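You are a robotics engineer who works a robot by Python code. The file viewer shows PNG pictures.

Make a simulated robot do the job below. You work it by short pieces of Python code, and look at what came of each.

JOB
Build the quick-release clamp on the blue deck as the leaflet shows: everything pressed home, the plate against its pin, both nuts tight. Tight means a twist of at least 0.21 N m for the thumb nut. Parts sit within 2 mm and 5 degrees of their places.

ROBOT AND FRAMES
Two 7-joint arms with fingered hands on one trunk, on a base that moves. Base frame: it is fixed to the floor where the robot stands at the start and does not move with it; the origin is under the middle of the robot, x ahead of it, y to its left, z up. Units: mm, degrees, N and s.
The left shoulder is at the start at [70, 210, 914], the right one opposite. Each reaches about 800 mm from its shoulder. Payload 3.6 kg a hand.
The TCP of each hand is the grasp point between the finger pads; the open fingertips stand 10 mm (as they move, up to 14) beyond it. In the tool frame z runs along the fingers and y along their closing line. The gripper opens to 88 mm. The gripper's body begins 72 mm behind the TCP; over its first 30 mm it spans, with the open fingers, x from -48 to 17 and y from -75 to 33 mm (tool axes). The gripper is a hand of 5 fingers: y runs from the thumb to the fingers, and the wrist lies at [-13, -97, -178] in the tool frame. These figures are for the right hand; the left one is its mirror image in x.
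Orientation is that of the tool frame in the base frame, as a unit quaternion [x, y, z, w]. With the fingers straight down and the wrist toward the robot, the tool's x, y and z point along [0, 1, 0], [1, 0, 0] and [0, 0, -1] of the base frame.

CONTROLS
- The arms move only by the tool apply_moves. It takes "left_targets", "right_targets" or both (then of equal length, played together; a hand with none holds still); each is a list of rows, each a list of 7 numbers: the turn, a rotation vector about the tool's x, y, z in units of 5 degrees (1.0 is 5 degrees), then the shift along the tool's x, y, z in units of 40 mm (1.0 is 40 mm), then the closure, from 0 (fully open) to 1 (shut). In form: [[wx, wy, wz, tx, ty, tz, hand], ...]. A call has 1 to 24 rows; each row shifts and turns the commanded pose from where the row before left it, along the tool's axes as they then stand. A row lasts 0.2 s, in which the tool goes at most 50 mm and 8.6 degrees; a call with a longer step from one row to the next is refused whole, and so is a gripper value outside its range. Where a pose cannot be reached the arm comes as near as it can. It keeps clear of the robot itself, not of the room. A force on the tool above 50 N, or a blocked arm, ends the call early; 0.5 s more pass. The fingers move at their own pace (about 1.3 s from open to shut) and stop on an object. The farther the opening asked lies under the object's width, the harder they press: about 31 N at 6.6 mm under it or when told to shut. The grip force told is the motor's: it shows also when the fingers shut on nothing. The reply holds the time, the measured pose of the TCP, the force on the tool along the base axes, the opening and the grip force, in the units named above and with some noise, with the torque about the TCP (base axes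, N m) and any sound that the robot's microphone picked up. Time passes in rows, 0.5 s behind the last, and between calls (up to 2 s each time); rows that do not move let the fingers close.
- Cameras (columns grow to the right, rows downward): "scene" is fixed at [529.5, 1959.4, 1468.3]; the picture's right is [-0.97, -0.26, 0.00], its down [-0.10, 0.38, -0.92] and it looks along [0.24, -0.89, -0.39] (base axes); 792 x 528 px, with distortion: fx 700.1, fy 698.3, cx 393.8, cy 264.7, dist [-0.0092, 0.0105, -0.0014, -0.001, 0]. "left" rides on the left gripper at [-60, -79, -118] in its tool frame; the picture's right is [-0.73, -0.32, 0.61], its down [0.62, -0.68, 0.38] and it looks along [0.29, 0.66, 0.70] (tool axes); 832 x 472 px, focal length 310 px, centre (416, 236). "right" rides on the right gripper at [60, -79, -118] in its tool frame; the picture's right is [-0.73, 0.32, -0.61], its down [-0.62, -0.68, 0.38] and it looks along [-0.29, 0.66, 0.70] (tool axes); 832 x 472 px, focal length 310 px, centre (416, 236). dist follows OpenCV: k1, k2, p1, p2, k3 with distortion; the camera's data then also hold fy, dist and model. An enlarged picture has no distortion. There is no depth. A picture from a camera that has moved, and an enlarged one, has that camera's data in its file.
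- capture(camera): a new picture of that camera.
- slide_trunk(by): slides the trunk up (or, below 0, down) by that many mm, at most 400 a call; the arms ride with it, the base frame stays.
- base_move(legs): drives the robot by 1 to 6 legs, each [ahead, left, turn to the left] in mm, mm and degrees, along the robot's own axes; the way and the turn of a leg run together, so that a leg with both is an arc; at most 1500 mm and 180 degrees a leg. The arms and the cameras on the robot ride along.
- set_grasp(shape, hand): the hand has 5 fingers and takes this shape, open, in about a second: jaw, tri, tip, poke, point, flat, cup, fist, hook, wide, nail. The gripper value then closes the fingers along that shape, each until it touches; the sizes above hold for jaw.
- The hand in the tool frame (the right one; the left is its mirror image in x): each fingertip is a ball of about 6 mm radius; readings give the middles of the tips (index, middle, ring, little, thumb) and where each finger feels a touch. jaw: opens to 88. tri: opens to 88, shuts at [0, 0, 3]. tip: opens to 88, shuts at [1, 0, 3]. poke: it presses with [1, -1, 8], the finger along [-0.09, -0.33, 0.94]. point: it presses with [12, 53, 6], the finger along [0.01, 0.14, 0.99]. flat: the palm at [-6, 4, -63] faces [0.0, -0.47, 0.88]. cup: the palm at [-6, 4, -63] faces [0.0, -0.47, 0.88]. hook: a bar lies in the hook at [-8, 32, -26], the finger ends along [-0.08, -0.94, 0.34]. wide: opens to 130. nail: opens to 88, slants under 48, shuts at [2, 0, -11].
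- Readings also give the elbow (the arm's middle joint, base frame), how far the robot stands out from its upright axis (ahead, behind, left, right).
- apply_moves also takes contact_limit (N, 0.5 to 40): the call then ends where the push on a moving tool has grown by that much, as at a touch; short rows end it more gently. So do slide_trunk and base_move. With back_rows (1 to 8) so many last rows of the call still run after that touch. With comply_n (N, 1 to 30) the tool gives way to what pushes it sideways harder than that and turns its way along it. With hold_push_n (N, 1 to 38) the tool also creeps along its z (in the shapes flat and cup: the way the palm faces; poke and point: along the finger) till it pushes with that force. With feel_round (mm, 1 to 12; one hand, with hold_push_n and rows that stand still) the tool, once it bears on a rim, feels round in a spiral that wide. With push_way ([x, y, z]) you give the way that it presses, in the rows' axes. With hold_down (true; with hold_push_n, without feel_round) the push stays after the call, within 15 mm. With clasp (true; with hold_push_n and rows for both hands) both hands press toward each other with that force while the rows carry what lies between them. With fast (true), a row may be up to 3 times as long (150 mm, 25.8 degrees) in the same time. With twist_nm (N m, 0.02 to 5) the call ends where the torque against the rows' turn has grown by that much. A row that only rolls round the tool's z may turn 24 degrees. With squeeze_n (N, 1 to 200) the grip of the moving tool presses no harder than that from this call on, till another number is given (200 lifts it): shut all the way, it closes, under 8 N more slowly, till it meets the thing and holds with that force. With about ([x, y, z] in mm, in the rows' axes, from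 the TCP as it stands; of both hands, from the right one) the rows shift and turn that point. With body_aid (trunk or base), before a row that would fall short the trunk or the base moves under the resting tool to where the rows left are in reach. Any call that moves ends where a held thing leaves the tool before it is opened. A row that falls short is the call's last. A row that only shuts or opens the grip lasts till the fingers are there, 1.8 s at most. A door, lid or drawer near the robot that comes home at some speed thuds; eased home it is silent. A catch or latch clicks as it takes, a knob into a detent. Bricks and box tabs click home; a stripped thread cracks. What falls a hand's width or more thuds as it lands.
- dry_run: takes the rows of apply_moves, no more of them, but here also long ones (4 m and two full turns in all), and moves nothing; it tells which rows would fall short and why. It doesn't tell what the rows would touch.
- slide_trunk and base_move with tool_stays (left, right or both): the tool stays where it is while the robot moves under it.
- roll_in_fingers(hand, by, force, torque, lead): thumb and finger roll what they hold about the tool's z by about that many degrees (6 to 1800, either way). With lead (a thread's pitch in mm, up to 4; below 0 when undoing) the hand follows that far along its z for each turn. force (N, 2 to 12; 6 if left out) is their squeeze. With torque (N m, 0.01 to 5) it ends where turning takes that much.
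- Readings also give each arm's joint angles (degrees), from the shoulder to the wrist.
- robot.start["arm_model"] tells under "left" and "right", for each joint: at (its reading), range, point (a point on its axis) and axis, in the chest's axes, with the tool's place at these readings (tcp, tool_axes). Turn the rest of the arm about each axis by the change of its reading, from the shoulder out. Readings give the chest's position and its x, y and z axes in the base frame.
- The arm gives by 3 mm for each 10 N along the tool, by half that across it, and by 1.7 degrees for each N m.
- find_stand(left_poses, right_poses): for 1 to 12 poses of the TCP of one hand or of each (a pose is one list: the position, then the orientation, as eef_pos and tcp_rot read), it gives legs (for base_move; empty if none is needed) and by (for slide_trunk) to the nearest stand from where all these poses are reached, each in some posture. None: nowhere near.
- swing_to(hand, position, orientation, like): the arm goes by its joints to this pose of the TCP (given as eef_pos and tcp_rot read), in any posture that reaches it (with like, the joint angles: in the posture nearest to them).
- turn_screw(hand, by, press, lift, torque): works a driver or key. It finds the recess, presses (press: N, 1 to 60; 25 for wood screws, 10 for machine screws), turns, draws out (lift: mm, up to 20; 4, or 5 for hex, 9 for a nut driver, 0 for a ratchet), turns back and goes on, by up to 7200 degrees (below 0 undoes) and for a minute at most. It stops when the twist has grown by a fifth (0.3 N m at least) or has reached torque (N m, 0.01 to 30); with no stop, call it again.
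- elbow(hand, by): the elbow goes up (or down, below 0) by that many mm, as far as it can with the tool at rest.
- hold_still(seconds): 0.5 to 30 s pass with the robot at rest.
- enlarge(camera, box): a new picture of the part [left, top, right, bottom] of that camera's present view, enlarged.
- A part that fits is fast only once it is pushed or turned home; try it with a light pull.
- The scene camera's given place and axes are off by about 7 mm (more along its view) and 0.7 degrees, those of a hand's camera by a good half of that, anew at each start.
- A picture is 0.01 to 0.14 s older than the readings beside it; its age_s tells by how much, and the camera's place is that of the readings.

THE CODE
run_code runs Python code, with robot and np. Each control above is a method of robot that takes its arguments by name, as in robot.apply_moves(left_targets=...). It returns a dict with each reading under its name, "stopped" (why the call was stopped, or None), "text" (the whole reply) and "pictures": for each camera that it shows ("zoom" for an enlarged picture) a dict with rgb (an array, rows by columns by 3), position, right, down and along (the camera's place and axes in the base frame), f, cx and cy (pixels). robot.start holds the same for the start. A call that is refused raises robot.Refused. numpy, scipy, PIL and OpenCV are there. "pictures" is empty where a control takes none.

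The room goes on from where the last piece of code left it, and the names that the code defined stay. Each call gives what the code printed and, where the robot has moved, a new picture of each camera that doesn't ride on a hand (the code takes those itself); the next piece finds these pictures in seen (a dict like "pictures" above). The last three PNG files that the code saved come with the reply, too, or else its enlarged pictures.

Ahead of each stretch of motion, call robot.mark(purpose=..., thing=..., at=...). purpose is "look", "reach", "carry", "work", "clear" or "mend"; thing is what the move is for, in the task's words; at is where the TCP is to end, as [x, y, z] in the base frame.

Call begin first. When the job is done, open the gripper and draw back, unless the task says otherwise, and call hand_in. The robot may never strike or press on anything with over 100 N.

Request:
begin()

```text
The code runs in /workdir/runs/start0.
time_s: 0.0
left_eef_pos: [473.1, 316.3, 1031.9]
left_tcp_rot: [0.708, 0.707, 0.0, -0.001]
left_force: [-0.4, 1.0, -0.2]
left_torque: [-0.01, 0.0, -0.01]
left_finger_gap: 87.8
left_grasp_force: 0.0
left_shape: jaw
left_fingertips: [[-5.3, 48.9, 0.8], [9.6, 49.4, 3.5], [22.9, 49.7, -0.1], [35.7, 48.1, -16.2], [-0.5, -50.0, 1.0]]
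left_joint angles: [162.4, 57.7, -128.2, 97.1, 107.2, -80.9, 31.8]
left_elbow: [141.4, 456.8, 1082.8]
right_eef_pos: [533.1, -197.2, 1134.3]
right_tcp_rot: [0.707, 0.707, 0.0, -0.001]
right_force: [-0.8, -0.2, 0.5]
right_torque: [0.0, -0.01, 0.01]
right_finger_gap: 87.9
right_grasp_force: 0.1
right_shape: jaw
right_fingertips: [[5.1, 48.7, 2.1], [-9.2, 50.4, 2.4], [-22.6, 50.0, 0.0], [-36.0, 48.1, -16.1], [-0.4, -49.4, 0.9]]
right_joint angles: [157.2, 24.0, -131.0, 63.1, 127.2, -80.8, 25.9]
right_elbow: [199.1, -312.7, 1173.2]
trunk travel left (down, up): [-450.0, 490.0]
robot x, y, heading: [2.4, -1.2, 0.2]
stands out: [597.0, 267.0, 533.0, 392.0]
chest position: [3.4, 0.2, 913.9]
chest axes: [[1.0, 0.0, -0.0022], [0.0, 1.0, -0.0006], [0.0022, 0.0006, 1.0]]
at 0 s; pictures: scene
```

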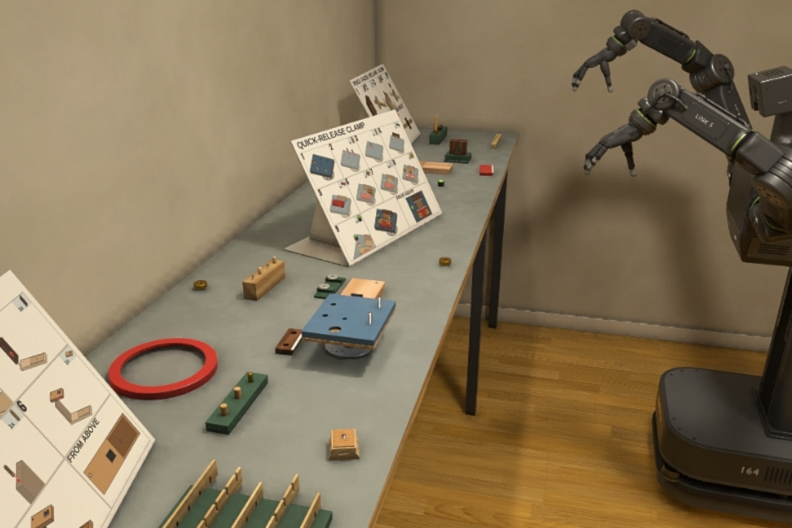

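```python
from PIL import Image
import cv2
def save(p,name):
    Image.fromarray(p['rgb']).save(name)
print(robot.start.keys())
print(robot.start['arm_model'])
r=robot.enlarge(camera='scene',box=[280,100,450,270]); print(r['text']); save(r['pictures']['zoom'],'a.png'); print(r['pictures']['zoom']['rgb'].shape)
r=robot.enlarge(camera='scene',box=[260,250,420,370]); save(r['pictures']['zoom'],'b.png')
r=robot.enlarge(camera='scene',box=[400,100,540,200]); save(r['pictures']['zoom'],'c.png')
```

```text
dict_keys(['stopped', 'text', 'time_s', 'left_eef_pos', 'left_tcp_rot', 'left_force', 'left_torque', 'left_finger_gap', 'left_grasp_force', 'left_shape', 'left_fingertips', 'left_joint angles', 'left_elbow', 'right_eef_pos', 'right_tcp_rot', 'right_force', 'right_torque', 'right_finger_gap', 'right_grasp_force', 'right_shape', 'right_fingertips', 'right_joint angles', 'right_elbow', 'trunk travel left (down, up)', 'robot x, y, heading', 'stands out', 'chest position', 'chest axes', 'pictures', 'arm_model'])
{'left': {'at': [162.38, 57.7, -128.22, 97.06, 107.18, -80.91, 31.81], 'range': [[-66.0, 170.0], [-23.0, 147.0], [-147.0, 147.0], [2.0, 144.0], [-164.0, 164.0], [-81.0, 81.0], [-172.0, 172.0]], 'point': [[68.0, 141.8, 0.4], [68.0, 209.7, 0.4], [82.8, 287.5, 47.4], [140.3, 456.7, 169.9], [218.9, 431.1, 221.8], [370.2, 328.0, 297.2], [403.5, 328.0, 253.4]], 'axis': [[0.0, -1.0, -0.0006], [-0.9537, -0.0002, 0.3006], [-0.1606, -0.845, -0.5101], [0.5921, 0.331, -0.7347], [-0.7639, 0.5207, -0.3811], [-0.4199, -0.8496, -0.3192], [-0.6045, -0.0005, 0.7966]], 'slides': [False, False, False, False, False, False, False], 'tcp': [467.7, 315.5, 119.7], 'tool_axes': [[0.0, 1.0, 0.0007], [1.0, 0.0, 0.0033], [0.0033, 0.0007, -1.0]]}, 'right': {'at': [157.23, 24.05, -131.02, 63.13, 127.2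, -80.8, 25.91], 'range': [[-66.0, 170.0], [-23.0, 147.0], [-147.0, 147.0], [2.0, 144.0], [-164.0, 164.0], [-81.0, 81.0], [-172.0, 172.0]], 'point': [[68.0, -142.9, 0.2], [68.0, -210.9, 0.2], [100.4, -248.4, 77.7], [196.9, -316.0, 259.6], [271.5, -295.5, 319.1], [430.9, -210.4, 400.1], [464.1, -210.3, 356.3]], 'axis': [[0.0, -1.0, -0.0006], [0.9229, 0.0002, -0.385], [0.3516, -0.408, 0.8426], [-0.5934, 0.599, 0.5376], [0.8048, 0.4302, 0.409], [0.3479, -0.9001, 0.2622], [0.6034, 0.0009, -0.7974]], 'slides': [False, False, False, False, False, False, False], 'tcp': [528.1, -197.5, 222.5], 'tool_axes': [[0.0007, 1.0, 0.0016], [1.0, -0.0007, 0.002], [0.002, 0.0016, -1.0]]}}
3.07 times; it has an f, cx and cy of its own
(524, 792, 3)
at 0 s; pictures: a.png, b.png, c.png
```

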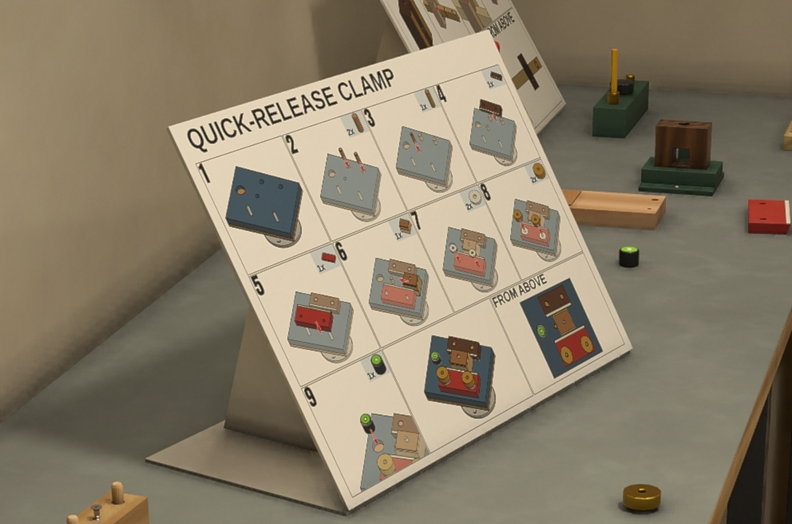

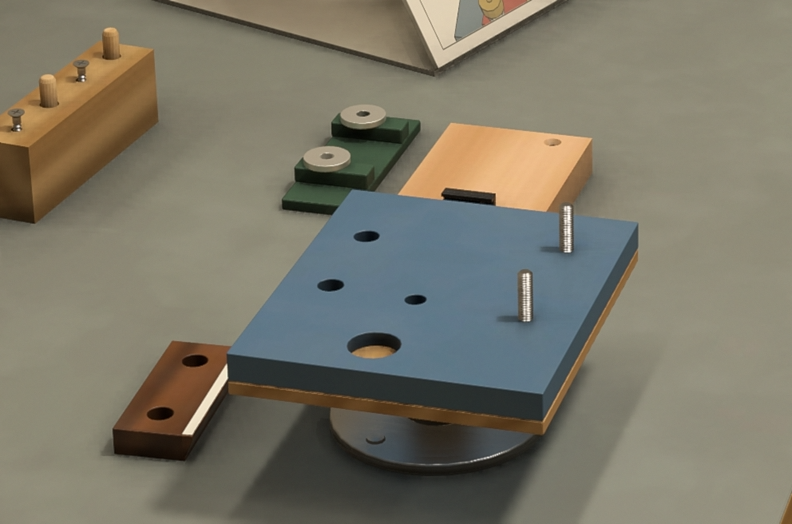

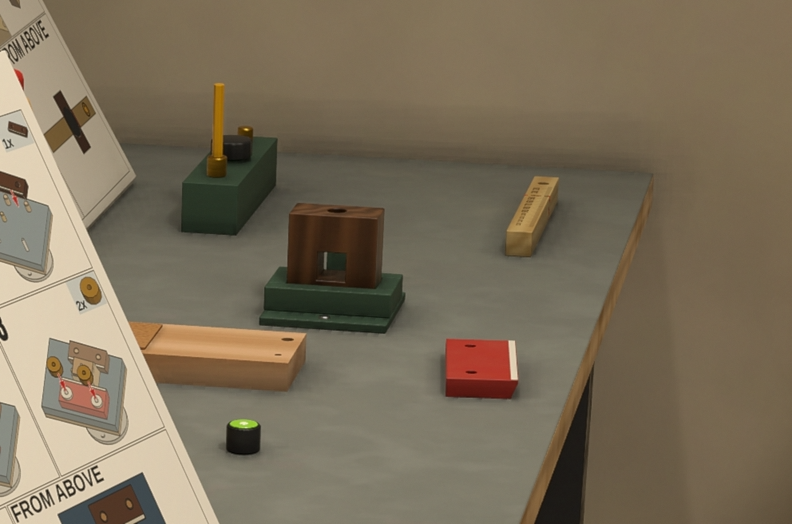

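```python
r=robot.enlarge(camera='scene',box=[295,120,375,195]); print(r['text']); save(r['pictures']['zoom'],'a.png'); 
r=robot.enlarge(camera='scene',box=[355,110,435,190]); save(r['pictures']['zoom'],'b.png')
r=robot.enlarge(camera='scene',box=[315,170,405,265]); save(r['pictures']['zoom'],'c.png')
```

```text
6.96 times; it has an f, cx and cy of its own
at 0 s; pictures: a.png, b.png, c.png
```

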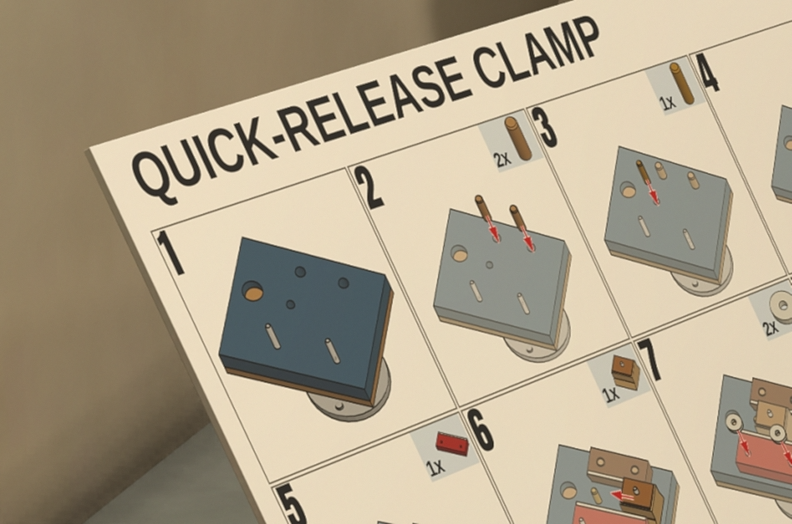

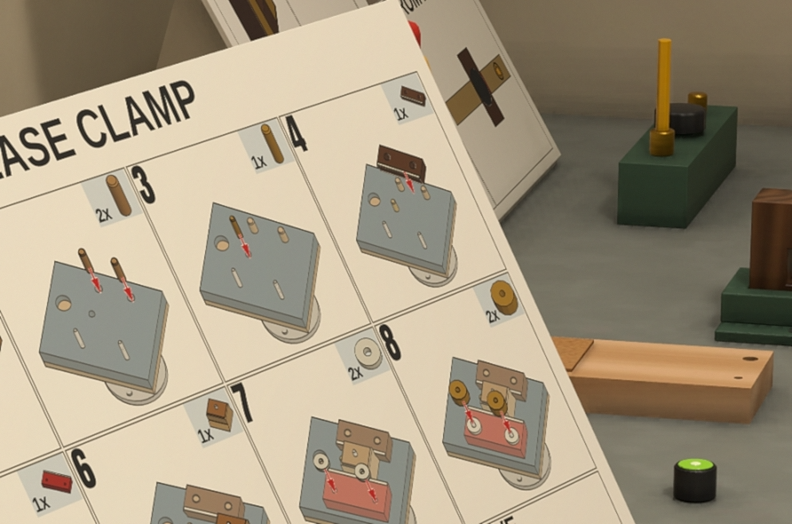

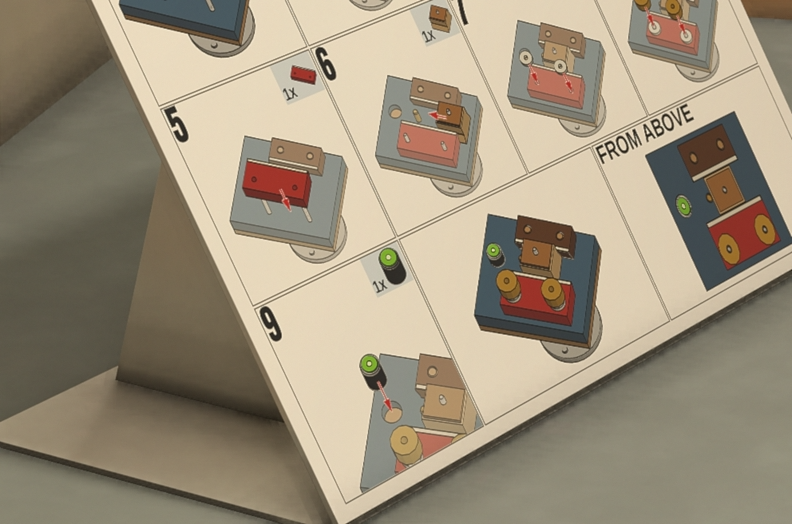

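```python
r=robot.enlarge(camera='scene',box=[190,355,290,445]); print(r['text']); save(r['pictures']['zoom'],'a.png'); 
r=robot.enlarge(camera='scene',box=[300,415,390,475]); save(r['pictures']['zoom'],'b.png')
r=robot.enlarge(camera='scene',box=[180,240,300,320]); save(r['pictures']['zoom'],'c.png')
```

```text
5.78 times; it has an f, cx and cy of its own
at 0 s; pictures: a.png, b.png, c.png
```

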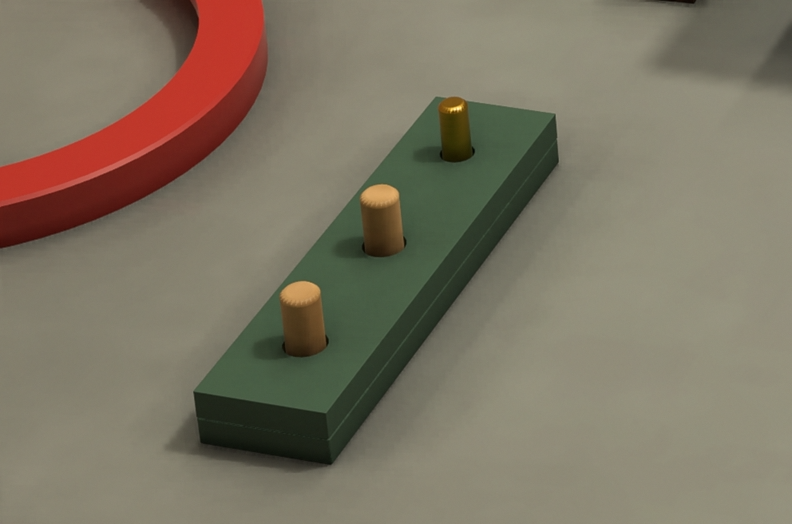

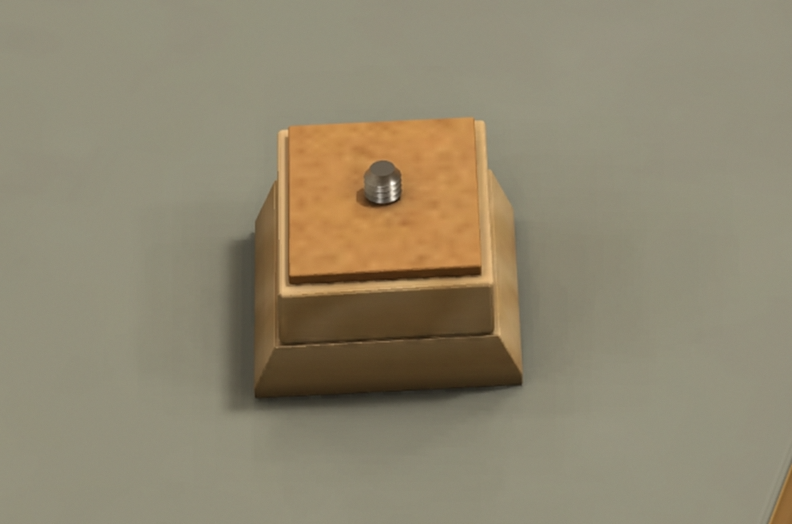

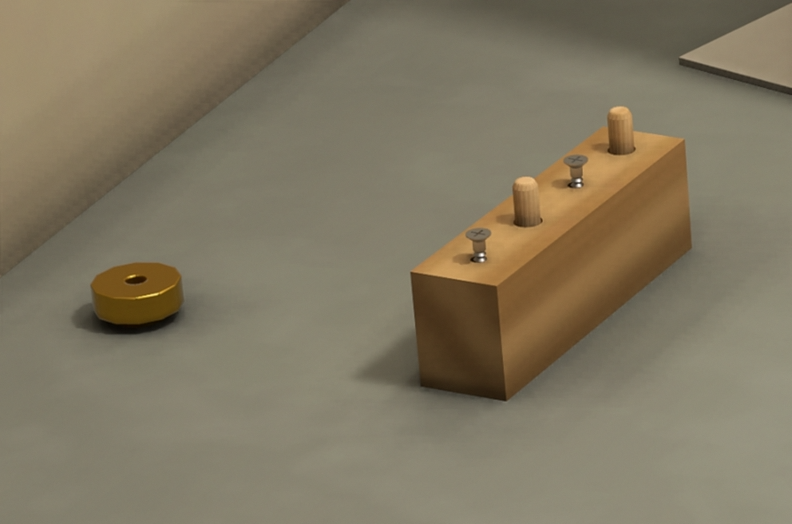

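```python
def zoom(cam,box):
    r=robot.enlarge(camera=cam,box=box); return r['pictures']['zoom']
def ray(p,u,v):
    x=(u-p['cx'])/p['f']; y=(v-p['cy'])/p.get('fy',p['f'])
    d=np.array(p['right'])*x+np.array(p['down'])*y+np.array(p['along'])
    return np.array(p['position'],float),d/np.linalg.norm(d)
def proj(p,P):
    P=np.asarray(P,float)-np.array(p['position'])
    x=P@np.array(p['right']);y=P@np.array(p['down']);z=P@np.array(p['along'])
    return np.stack([p['cx']+p['f']*x/z,p['cy']+p.get('fy',p['f'])*y/z],-1)
def onz(p,u,v,z):
    o,d=ray(p,u,v); return o+d*(z-o[2])/d[2]
z=zoom('scene',[370,160,445,235]); save(z,'a.png'); print({k:v for k,v in z.items() if k!='rgb'})
z=zoom('scene',[345,165,405,215]); save(z,'b.png')
z=zoom('scene',[340,195,410,265]); save(z,'c.png')
print({k:v for k,v in robot.start['pictures']['scene'].items() if k!='rgb'})
```

```text
{'position': array([ 529.5, 1959.4, 1468.3]), 'right': array([-0.9666, -0.2562,  0.    ]), 'down': array([-0.1002,  0.378 , -0.9203]), 'along': array([ 0.2358, -0.8896, -0.3911]), 'f': 4875.4, 'cx': 300.5, 'cy': 731.0, 'age_s': 0.024}
{'position': array([ 529.5, 1959.4, 1468.3]), 'right': array([-0.9666, -0.2562,  0.    ]), 'down': array([-0.1002,  0.378 , -0.9203]), 'along': array([ 0.2358, -0.8896, -0.3911]), 'f': 700.1, 'cx': 393.8, 'cy': 264.7, 'fy': 698.3, 'dist': array([-0.0092,  0.0105, -0.0014, -0.001 ,  0.    ]), 'model': 'radial', 'age_s': 0.024}
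at 0 s; pictures: a.png, b.png, c.png
```

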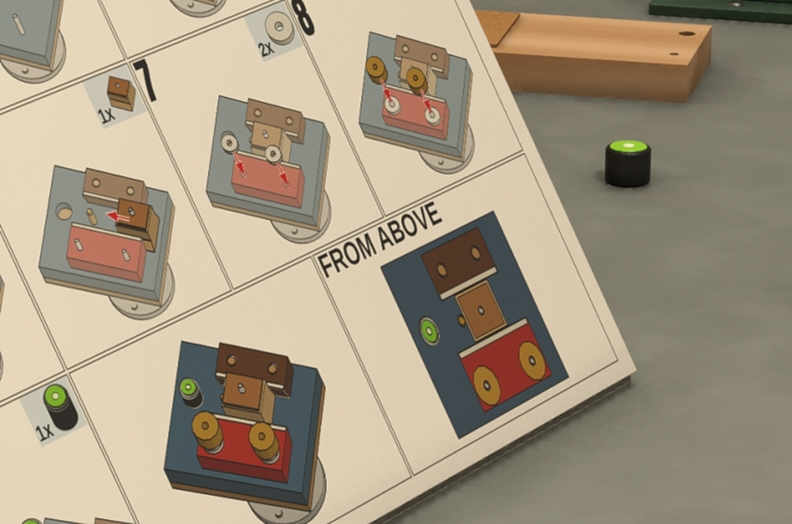

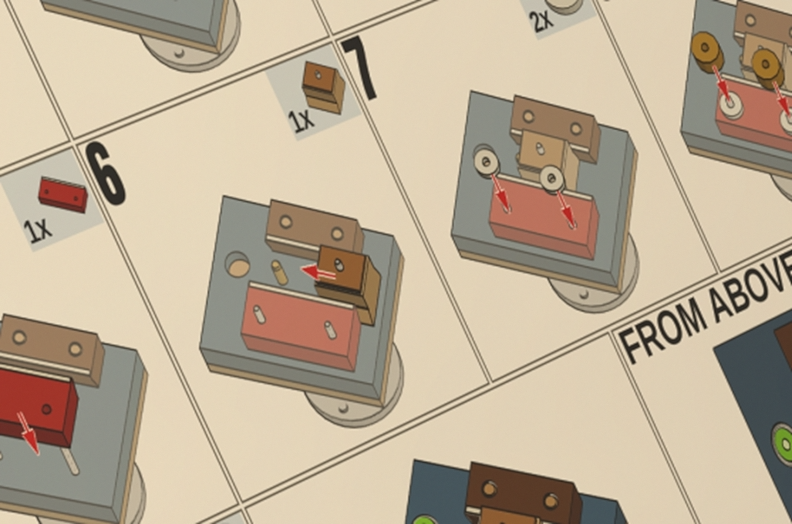

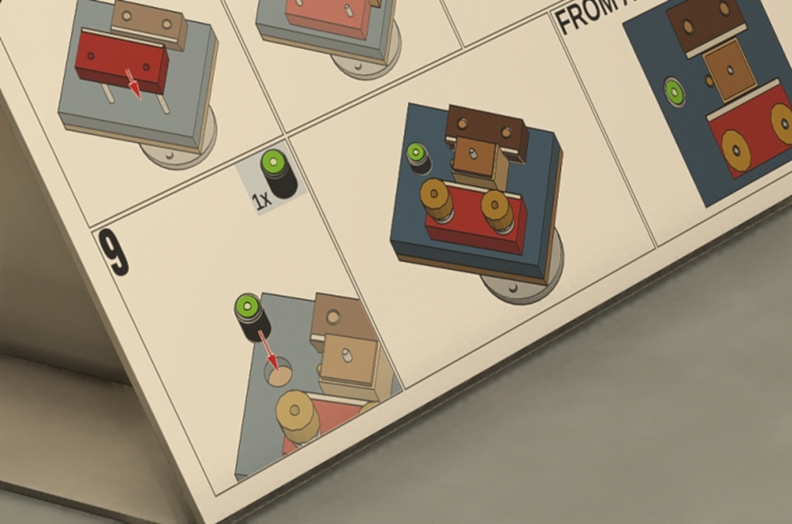

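```python
def cap(cam):
    r=robot.capture(camera=cam); return r['pictures'][cam]
L0=cap('left');R0=cap('right');S0=cap('scene')
save(L0,'a.png');save(R0,'b.png')
for p in (L0,R0): print({k:v for k,v in p.items() if k!='rgb'})
Image.fromarray(S0['rgb']).resize((1584,1056),Image.LANCZOS).save('c.png')
```

```text
{'position': array([ 393.4,  257.6, 1148.7]), 'right': array([-0.3231, -0.7271, -0.6057]), 'down': array([-0.6818,  0.6227, -0.3838]), 'along': array([ 0.6563,  0.289 , -0.697 ]), 'f': 309.5, 'cx': 416.0, 'cy': 236.0, 'age_s': 0.028}
{'position': array([ 453.1, -135.7, 1252.4]), 'right': array([ 0.3233, -0.7268,  0.6062]), 'down': array([-0.6832, -0.6224, -0.3818]), 'along': array([ 0.6547, -0.2907, -0.6977]), 'f': 309.5, 'cx': 416.0, 'cy': 236.0, 'age_s': 0.035}
at 0 s; pictures: a.png, b.png, c.png
```

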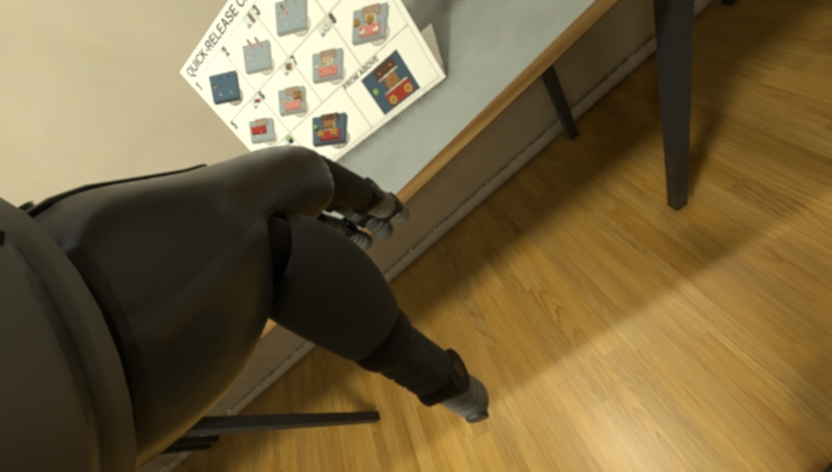

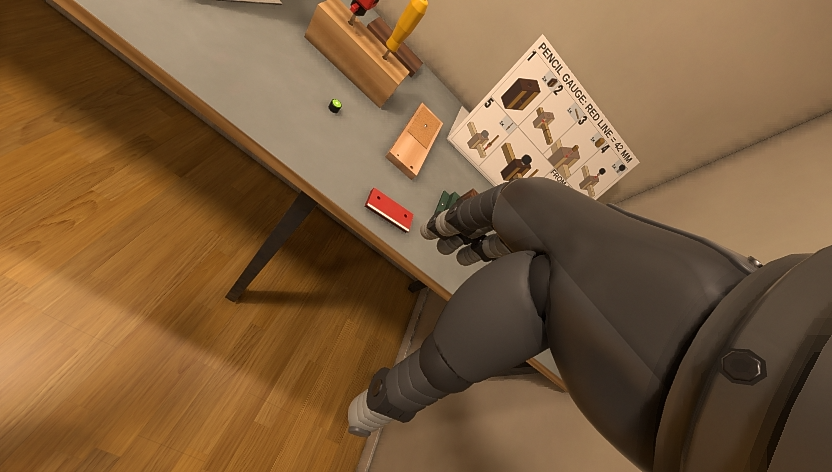

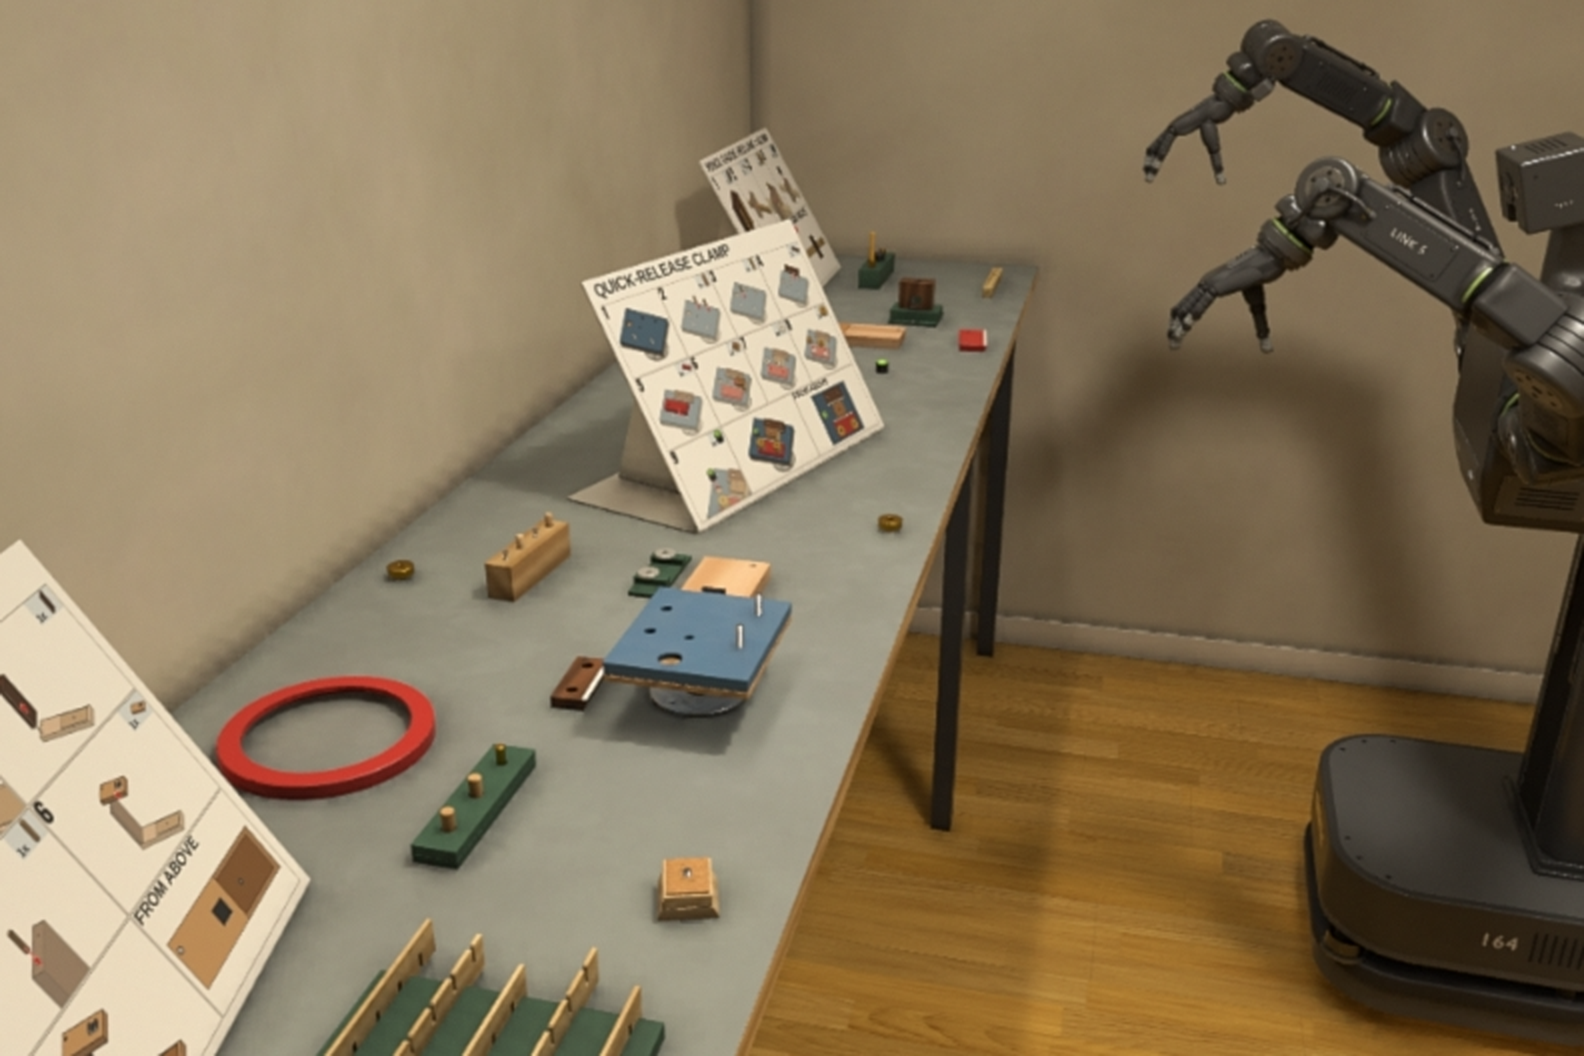

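```python
zr=zoom('right',[310,80,450,245]); save(zr,'a.png'); print({k:v for k,v in zr.items() if k!='rgb'},zr['rgb'].shape)
zs=zoom('scene',[425,150,510,200]); save(zs,'b.png')
zl=zoom('left',[170,0,460,170]); save(zl,'c.png')
```

```text
{'position': array([ 453.1, -135.7, 1252.4]), 'right': array([ 0.3233, -0.7268,  0.6062]), 'down': array([-0.6832, -0.6224, -0.3818]), 'along': array([ 0.6547, -0.2907, -0.6977]), 'f': 885.4, 'cx': 519.0, 'cy': 446.3, 'age_s': 0.035} (472, 832, 3)
at 0 s; pictures: a.png, b.png, c.png
```

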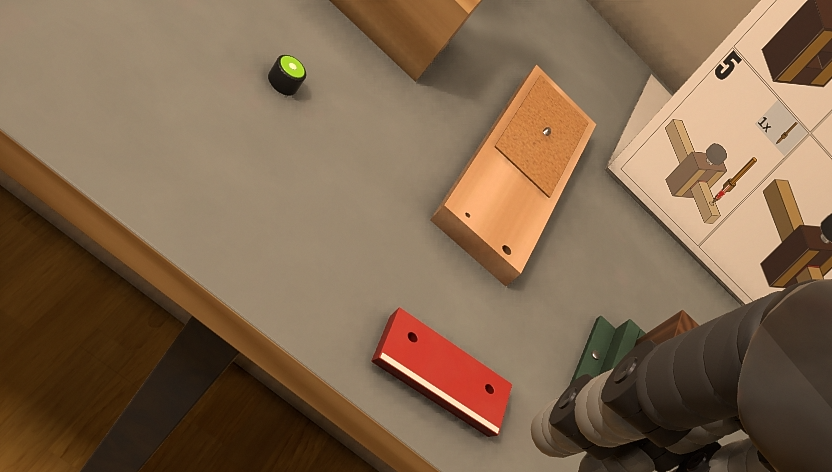

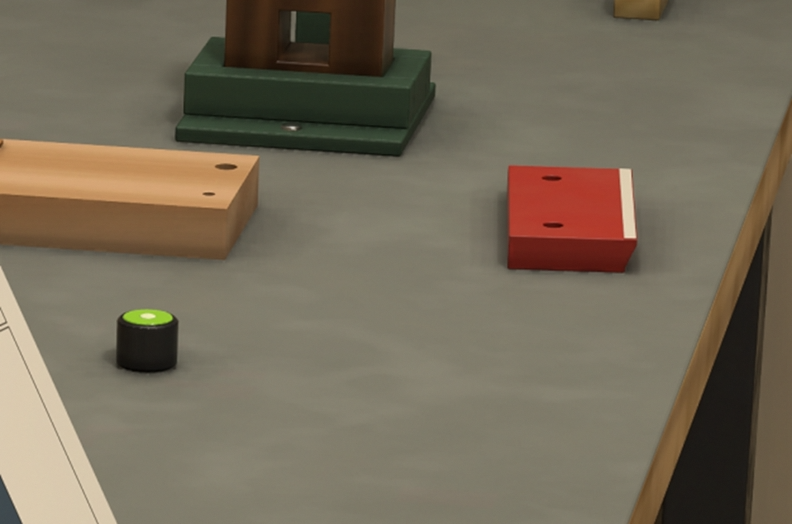

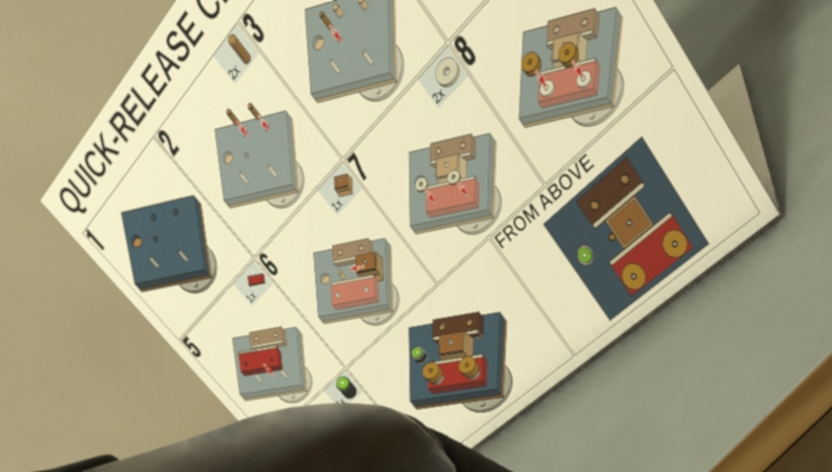

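```python
def tri(rays):
    A=np.zeros((3,3));b=np.zeros(3)
    for o,d in rays:
        M=np.eye(3)-np.outer(d,d);A+=M;b+=M@o
    P=np.linalg.solve(A,b)
    return P,[float(np.linalg.norm(np.cross(P-o,d))) for o,d in rays]
np.set_printoptions(precision=1,suppress=True)
for n,a,b in [('level',(292,65.5),(148,316)),('jawh1',(412.5,337),(553,225)),('jawh2',(489.5,388.5),(551.5,178)),('woodhole',(506.5,250),(226,167)),('woodcornerbottom',(510,287),(258,200))]:
    print(n,tri([ray(zr,*a),ray(zs,*b)]))
z1=zoom('scene',[280,100,450,270])
print('leaflet br',tri([ray(zl,779,213),ray(z1,632,352)]))
print('leaflet tl',tri([ray(zl,41,201),ray(z1,169,125)]))
```

```text
level (array([916.5, -47.6, 879.6]), [3.149217149686346, 3.1492171496862222])
jawh1 (array([ 808.2, -200. ,  878.2]), [5.0659513914458945, 5.065951391446225])
jawh2 (array([ 816.5, -255.5,  879.7]), [4.9571512897009455, 4.957151289700764])
woodhole (array([ 923.2, -219.2,  884.2]), [2.898793019317527, 2.898793019317278])
woodcornerbottom (array([ 915.3, -238.1,  868.6]), [3.5863582390993125, 3.586358239099514])
leaflet br (array([864.2, 210.2, 869.3]), [9.265132657448863, 9.26513265744868])
leaflet tl (array([1131.6,  559.2, 1125.9]), [4.10249710339508, 4.1024971033950415])
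at 0 s; pictures: 020_zoom.png
```

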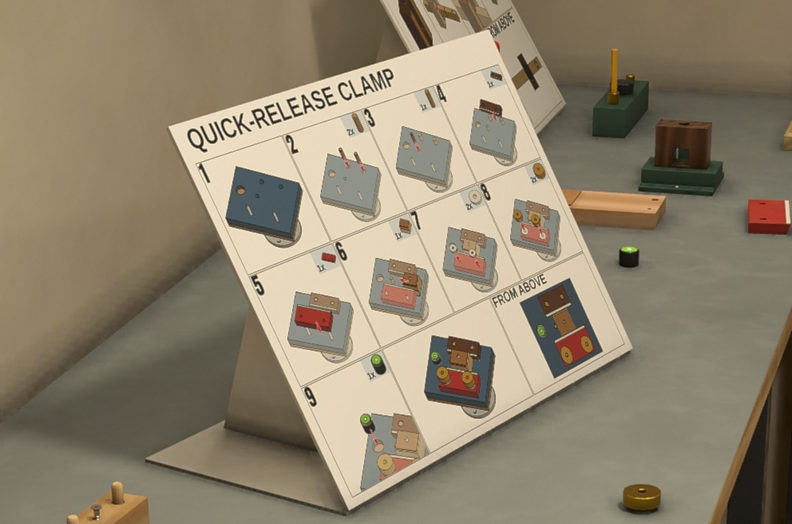

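```python
zd=zoom('scene',[260,250,420,370])
zg=zoom('scene',[190,355,290,445]); zp=zoom('scene',[300,415,390,475]); zn=zoom('scene',[180,240,300,320])
T=862
for n,p,u,v,h in [('deck base plate ctr',zd,435,420,3),('fence NL bottom',zd,114,453,0),('fence NR bottom',zd,186,460,0),('fence h1',zd,160,413,12),('fence h2',zd,195,360,12),
 ('washer1',zd,327,156,15),('washer2',zd,363,114,15),('dowel1',zg,304,346,15),('dowel2',zg,384,245,15),('pin',zg,457,153,15),
 ('holder NL',zg,200,442,0),('holder NR',zg,332,463,0),('holder FR',zg,559,162,0),
 ('plate NL',zp,255,398,0),('plate NR',zp,523,385,0),('nut far',zn,137,278,14),('nut near',z1,642,490,14),('level',zs,148,316,20),
 ('edge1',S0,371,527,0),('edge2',S0,519,132,0)]:
    print(n,onz(p,u,v,T+h))
for h in (40,50,60,70):
    print(h)
    for n,u,v in [('NL',228,354),('NR',543,394),('FR',638,222),('FL',352,190),('big',374,344),('pinh',415,299),('dh1',330,285),('dh2',366,236),('stud1',526,320),('stud2',567,251)]:
        print('  ',n,onz(zd,u,v,T+h))
```

```text
deck base plate ctr [875.4 956.6 865. ]
fence NL bottom [ 990.5 1008.4  862. ]
fence NR bottom [ 961.2 1006.2  862. ]
fence h1 [976.5 994.  874. ]
fence h2 [979.8 950.  874. ]
washer1 [993.8 755.7 877. ]
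washer2 [993.7 706.1 877. ]
dowel1 [ 980.  1210.1  877. ]
dowel2 [ 980.9 1164.6  877. ]
pin [ 981.8 1119.8  877. ]
holder NL [ 997.2 1234.   862. ]
holder NR [ 962.  1233.3  862. ]
holder FR [ 964.3 1095.4  862. ]
plate NL [ 807.1 1250.7  862. ]
plate NR [ 768.2 1237.2  862. ]
nut far [1244.3  803.6  876. ]
nut near [785.4 552.3 876. ]
level [911.4 -30.8 882. ]
edge1 [ 718.5 1351.1  862. ]
edge2 [ 759.4 -865.1  862. ]
40
   NL [948.  989.7 902. ]
   NR [820.8 988.8 902. ]
   FR [823.7 835.8 902. ]
   FL [951.6 837.  902. ]
   big [895.9 967.5 902. ]
   pinh [892.5 927.2 902. ]
   dh1 [929.8 924.3 902. ]
   dh2 [930.7 878.1 902. ]
   stud1 [844.2 933.  902. ]
   stud2 [845.2 870.  902. ]
50
   NL [ 940.6 1006.9  912. ]
   NR [ 815.6 1005.9  912. ]
   FR [818.5 855.7 912. ]
   FL [944.1 856.9 912. ]
   big [889.4 985.  912. ]
   pinh [886.1 945.4 912. ]
   dh1 [922.8 942.6 912. ]
   dh2 [923.6 897.2 912. ]
   stud1 [838.6 951.2 912. ]
   stud2 [839.7 889.2 912. ]
60
   NL [ 933.3 1024.   922. ]
   NR [ 810.5 1023.   922. ]
   FR [813.3 875.5 922. ]
   FL [936.6 876.7 922. ]
   big [ 882.9 1002.5  922. ]
   pinh [879.7 963.6 922. ]
   dh1 [915.7 960.9 922. ]
   dh2 [916.5 916.3 922. ]
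   stud1 [833.  969.3 922. ]
   stud2 [834.1 908.4 922. ]
70
   NL [ 925.9 1041.1  932. ]
   NR [ 805.3 1040.2  932. ]
   FR [808.1 895.4 932. ]
   FL [929.2 896.5 932. ]
   big [ 876.5 1020.   932. ]
   pinh [873.3 981.9 932. ]
   dh1 [908.6 979.2 932. ]
   dh2 [909.4 935.4 932. ]
   stud1 [827.5 987.4 932. ]
   stud2 [828.5 927.7 932. ]
at 0 s; pictures: 022_zoom.png, 023_zoom.png, 024_zoom.png
```

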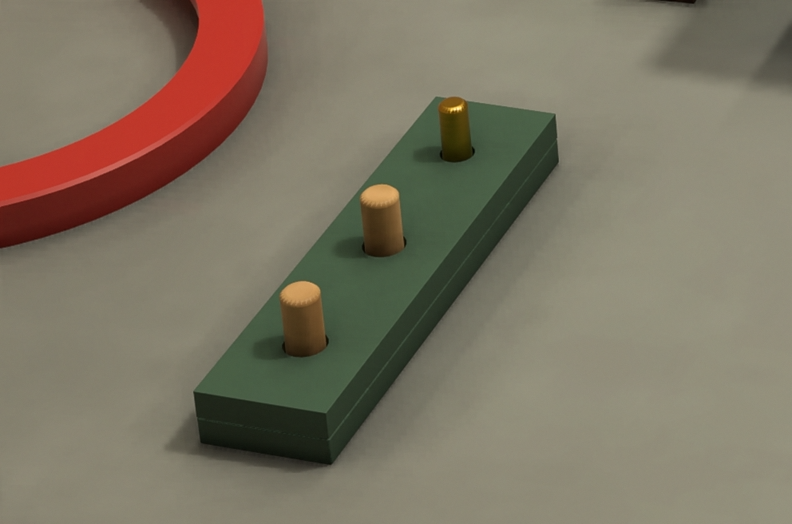

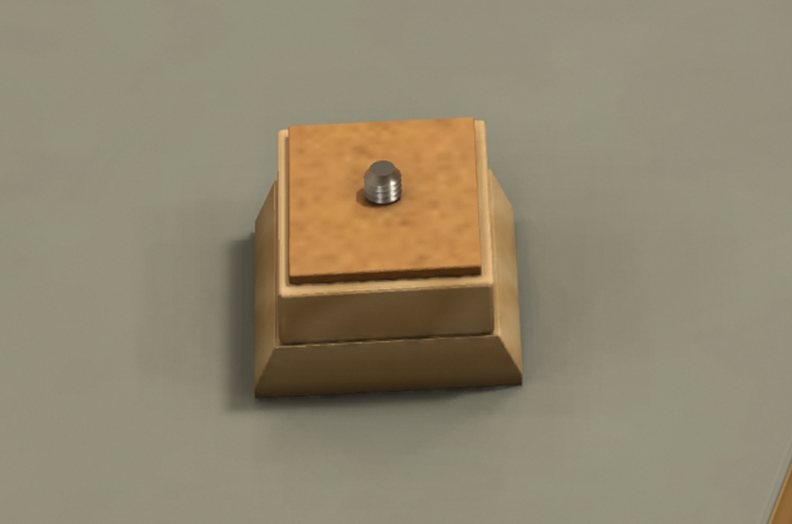

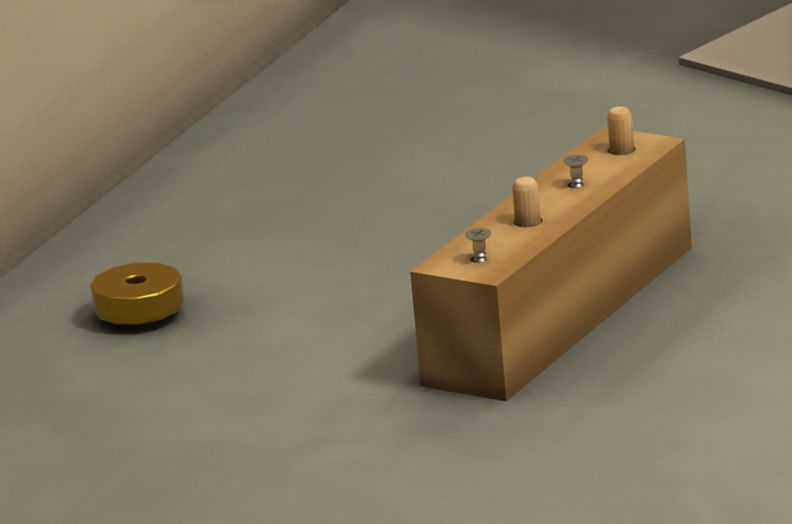

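```python
for n,u,v in [('leg near',470,415),('leg far',492,328)]:
    print(n,onz(S0,u,v,0))
print('R leg',onz(R0,232,300,0), onz(R0,414,290,0))
print('L leg',onz(L0,677,208,0), onz(L0,571,137,0), onz(L0,378,417,0))
print('base front', onz(S0,657,465,30), onz(S0,660,400,200),onz(S0,665,372,280), onz(S0,690,500,30))
for u,v in [(399,308),(512,385),(497,436),(372,360)]:
    print(onz(zr,u,v,878))
print(onz(zr,412.5,337,878),onz(zr,489.5,388.5,878))
print('edge R',onz(R0,75,0,862),onz(R0,440,285,862))
print('edge L',onz(L0,595,0,862),onz(L0,400,190,862))
z=zoom('scene',[560,0,792,270]); save(z,'a.png')
z=zoom('scene',[600,200,792,528]); save(z,'b.png')
z=zoom('scene',[0,250,340,528]); save(z,'c.png')
```

```text
leg near [ 801.2 -124.3    0. ]
leg far [ 811.5 -798.4    0. ]
R leg [ 806.9 -121.7    0. ] [1322.7 -779.     0. ]
L leg [ 829.7 -115.     0. ] [1326.1 -101.5    0. ] [ 796.5 1264.4    0. ]
base front [186.3  32.8  30. ] [192.8 -75.9 200. ] [ 185.8 -117.6  280. ] [105.1 173.6  30. ]
[ 826.1 -185.1  878. ]
[ 840.5 -269.6  878. ]
[ 799.1 -276.   878. ]
[ 781.5 -189.5  878. ]
[ 815.4 -201.1  878. ] [ 825.1 -257.7  878. ]
edge R [750.8 222.1 862. ] [ 766.9 -380.3  862. ]
edge L [769.3  27.2 862. ] [758.1 367.8 862. ]
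at 0 s; pictures: a.png, b.png, c.png
```

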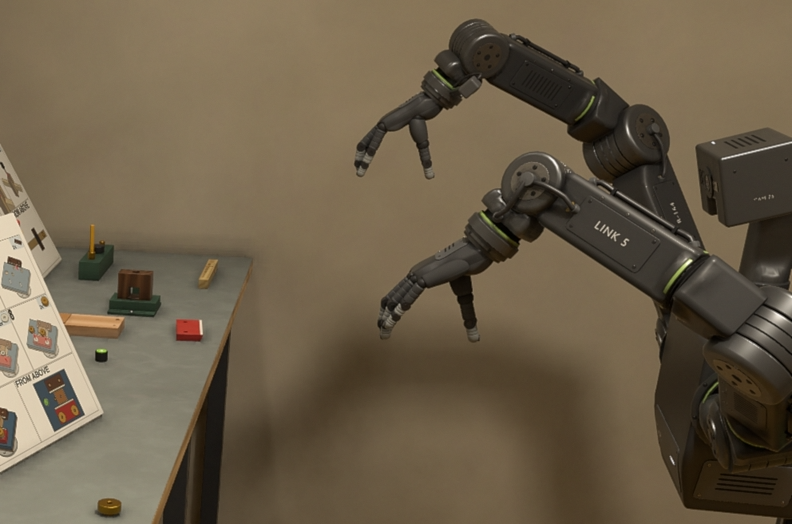

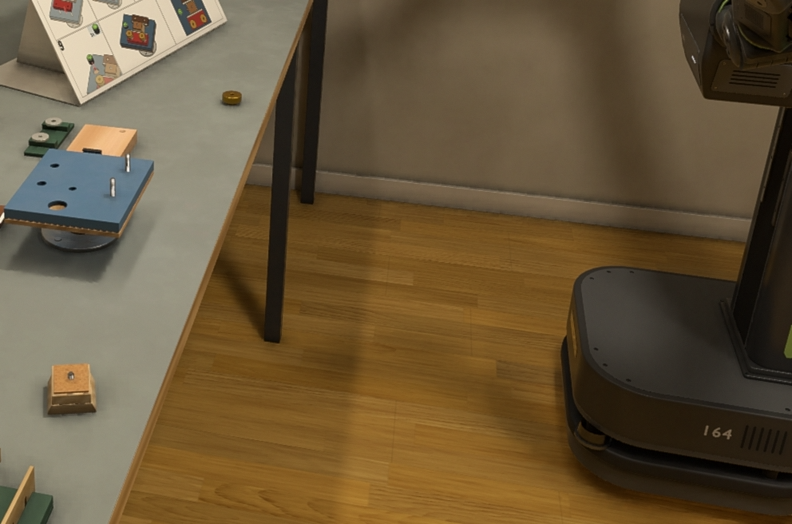

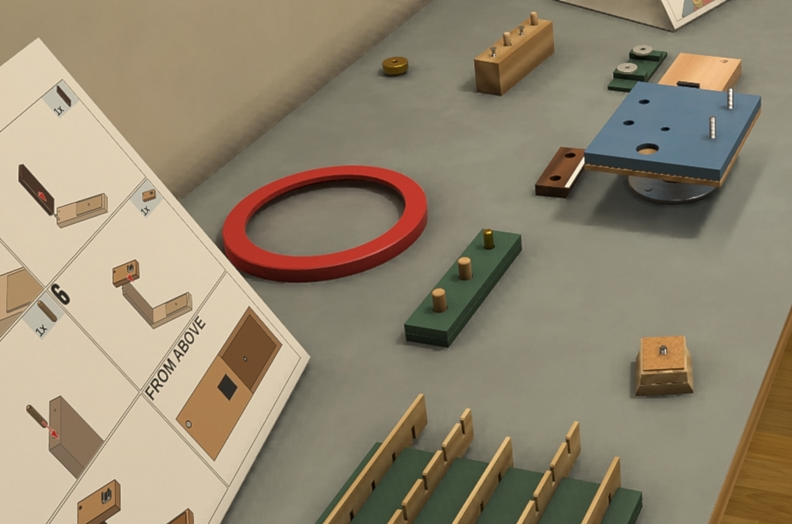

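```python
from scipy.spatial.transform import Rotation as Rot
from scipy.optimize import least_squares
AM=robot.start['arm_model']
def fk(hand,q,full=False):
    m=AM[hand]; R=np.eye(3); t=np.zeros(3); pts=[]
    for i in range(7):
        a=np.array(m['axis'][i]);a/=np.linalg.norm(a); p=np.array(m['point'][i])
        pts.append(R@p+t)
        Ri=Rot.from_rotvec(a*np.radians(q[i]-m['at'][i])).as_matrix()
        t=t+R@(p-Ri@p); R=R@Ri
    P=R@np.array(m['tcp'])+t; RR=R@np.array(m['tool_axes']).T
    return (P,RR,pts) if full else (P,RR)
def Rz(a): return Rot.from_euler('z',a,degrees=True).as_matrix()
R_DOWN=np.array([[0,1,0],[1,0,0],[0,0,-1.]]).T
def Rdown(yaw,pitch=0,roll=0):
    # pitch: about tool x ; roll: about tool y
    return Rz(yaw)@R_DOWN@Rot.from_euler('xy',[pitch,roll],degrees=True).as_matrix()
def ik(hand,P,R,q0,margin=3,w=0.02):
    m=AM[hand]; rg=np.array(m['range']); lo=rg[:,0]+margin; hi=rg[:,1]-margin
    q0=np.clip(q0,lo+1e-3,hi-1e-3)
    def f(q):
        p,r=fk(hand,q)
        return np.r_[p-P,np.degrees(Rot.from_matrix(r@R.T).as_rotvec())*3,w*(q-q0)]
    s=least_squares(f,q0,bounds=(lo,hi),max_nfev=60)
    e=f(s.x); return s.x,np.linalg.norm(e[:3]),np.linalg.norm(e[3:6])/3
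import time
t0=time.time()
np.set_printoptions(precision=1,suppress=True,linewidth=200)
for dz in (-100,-200,-300,-400):
  for (x,y) in [(450,-200),(450,0),(350,-100),(550,-100),(450,-400),(450,200)]:
    out=[]
    for sgn in (1,-1):
        q=np.array(AM['right']['at']); 
        q,e1,e2=ik('right',np.array([x,y,dz]),Rdown(30),q)
        last=None
        for yaw in range(30,30+sgn*210,sgn*15):
            q,e1,e2=ik('right',np.array([x,y,dz]),Rdown(yaw),q)
            if e1>1.5 or e2>1: break
            last=yaw
        out.append(last)
    print(dz,x,y,out)
print(time.time()-t0)
```

```text
-100 450 -200 [120, -60]
-100 450 0 [135, -75]
-100 350 -100 [None, None]
-100 550 -100 [105, -60]
-100 450 -400 [75, -15]
-100 450 200 [120, 0]
-200 450 -200 [150, -75]
-200 450 0 [150, -90]
-200 350 -100 [None, None]
-200 550 -100 [120, -75]
-200 450 -400 [90, -45]
-200 450 200 [135, 0]
-300 450 -200 [165, -90]
-300 450 0 [165, -90]
-300 350 -100 [None, None]
-300 550 -100 [135, -75]
-300 450 -400 [120, -60]
-300 450 200 [135, 0]
-400 450 -200 [210, -75]
-400 450 0 [180, -90]
-400 350 -100 [225, 0]
-400 550 -100 [120, -90]
-400 450 -400 [135, -135]
-400 450 200 [120, 0]
36.18088221549988
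at 0 s; pictures: none, as the robot has not moved
```

```python
np.set_printoptions(precision=4,suppress=True,linewidth=200)
for i in range(4):
    r=robot.capture(camera='right'); p=r['pictures']['right']
    print(p['position'],p['right'],p['along'], r.get('right_eef_pos'), r.get('right_tcp_rot'))
print(r.keys()); print(r['text'])
import os; print(os.cpu_count())
z=zoom('scene',[570,60,625,100]); save(z,'a.png'); zsR=z
z=zoom('scene',[578,140,648,185]); save(z,'b.png'); zsL=z
z=zoom('right',[330,170,530,450]); save(z,'c.png'); zRf=z
```

```text
[ 453.1 -135.7 1252.4] [ 0.3233 -0.7268  0.6062] [ 0.6547 -0.2907 -0.6977] None None
[ 453.1 -135.7 1252.4] [ 0.3233 -0.7268  0.6062] [ 0.6547 -0.2907 -0.6977] None None
[ 453.1 -135.7 1252.4] [ 0.3233 -0.7268  0.6062] [ 0.6547 -0.2907 -0.6977] None None
[ 453.1 -135.7 1252.4] [ 0.3233 -0.7268  0.6062] [ 0.6547 -0.2907 -0.6977] None None
dict_keys(['stopped', 'text', 'taken', 'pictures'])
taken
2
at 0 s; pictures: a.png, b.png, c.png
```

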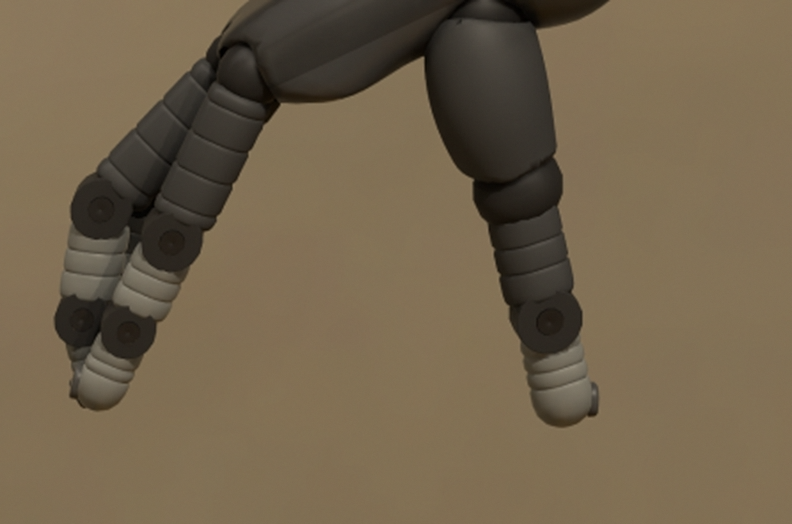

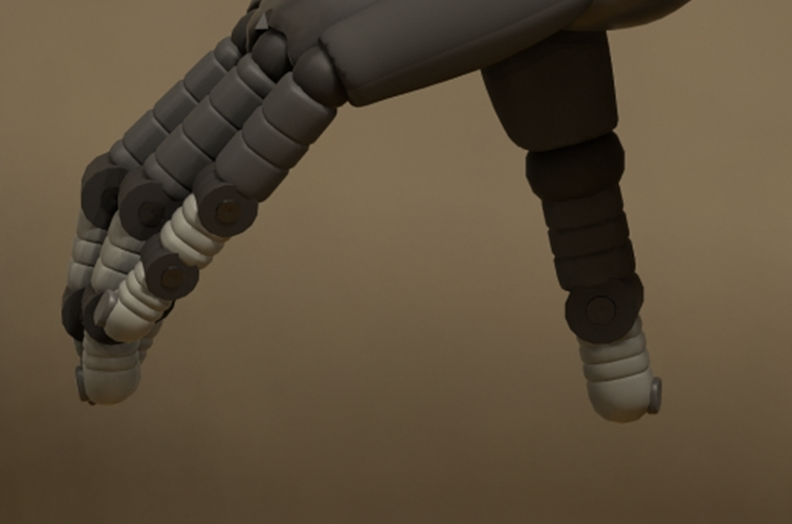

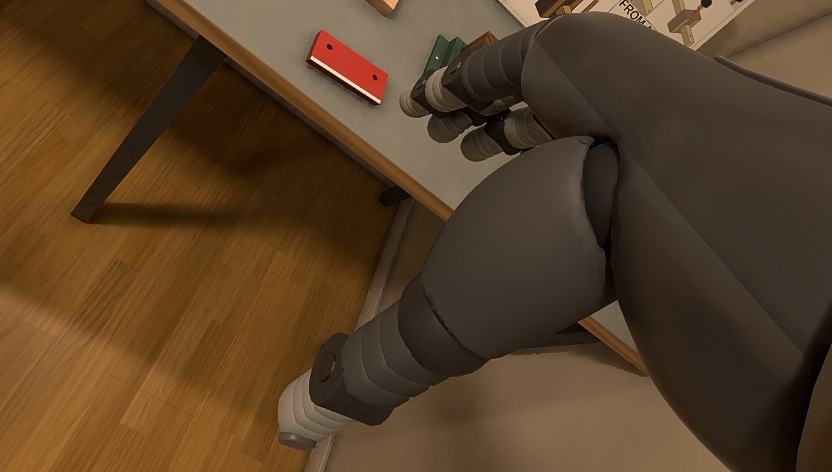

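```python
np.set_printoptions(precision=1,suppress=True,linewidth=200)
ST=robot.start
def pose(hand,st=None):
    st=st or ST
    return np.array(st[hand+'_eef_pos'],float),Rot.from_quat(st[hand+'_tcp_rot']).as_matrix()
def tips(hand,st=None):
    st=st or ST
    P,R=pose(hand,st); return np.array(st[hand+'_fingertips'])@R.T+P
def draw_balls(p,pts,r=6,col=(0,255,0),img=None):
    im=p['rgb'].copy() if img is None else img
    for X in pts:
        uv=proj(p,X); d=(X-p['position'])@p['along']
        cv2.circle(im,(int(uv[0]*16),int(uv[1]*16)),int(p['f']*r/d*16),col,1,cv2.LINE_AA,4)
    return im
Image.fromarray(draw_balls(zsR,tips('right'))).save('a.png')
Image.fromarray(draw_balls(zsL,tips('left'))).save('b.png')
zLf=zoom('left',[310,170,510,450])
Image.fromarray(np.vstack([draw_balls(zRf,tips('right')),draw_balls(zLf,tips('left'))])).save('c.png')
```

```text
at 0 s; pictures: a.png, b.png, c.png
```

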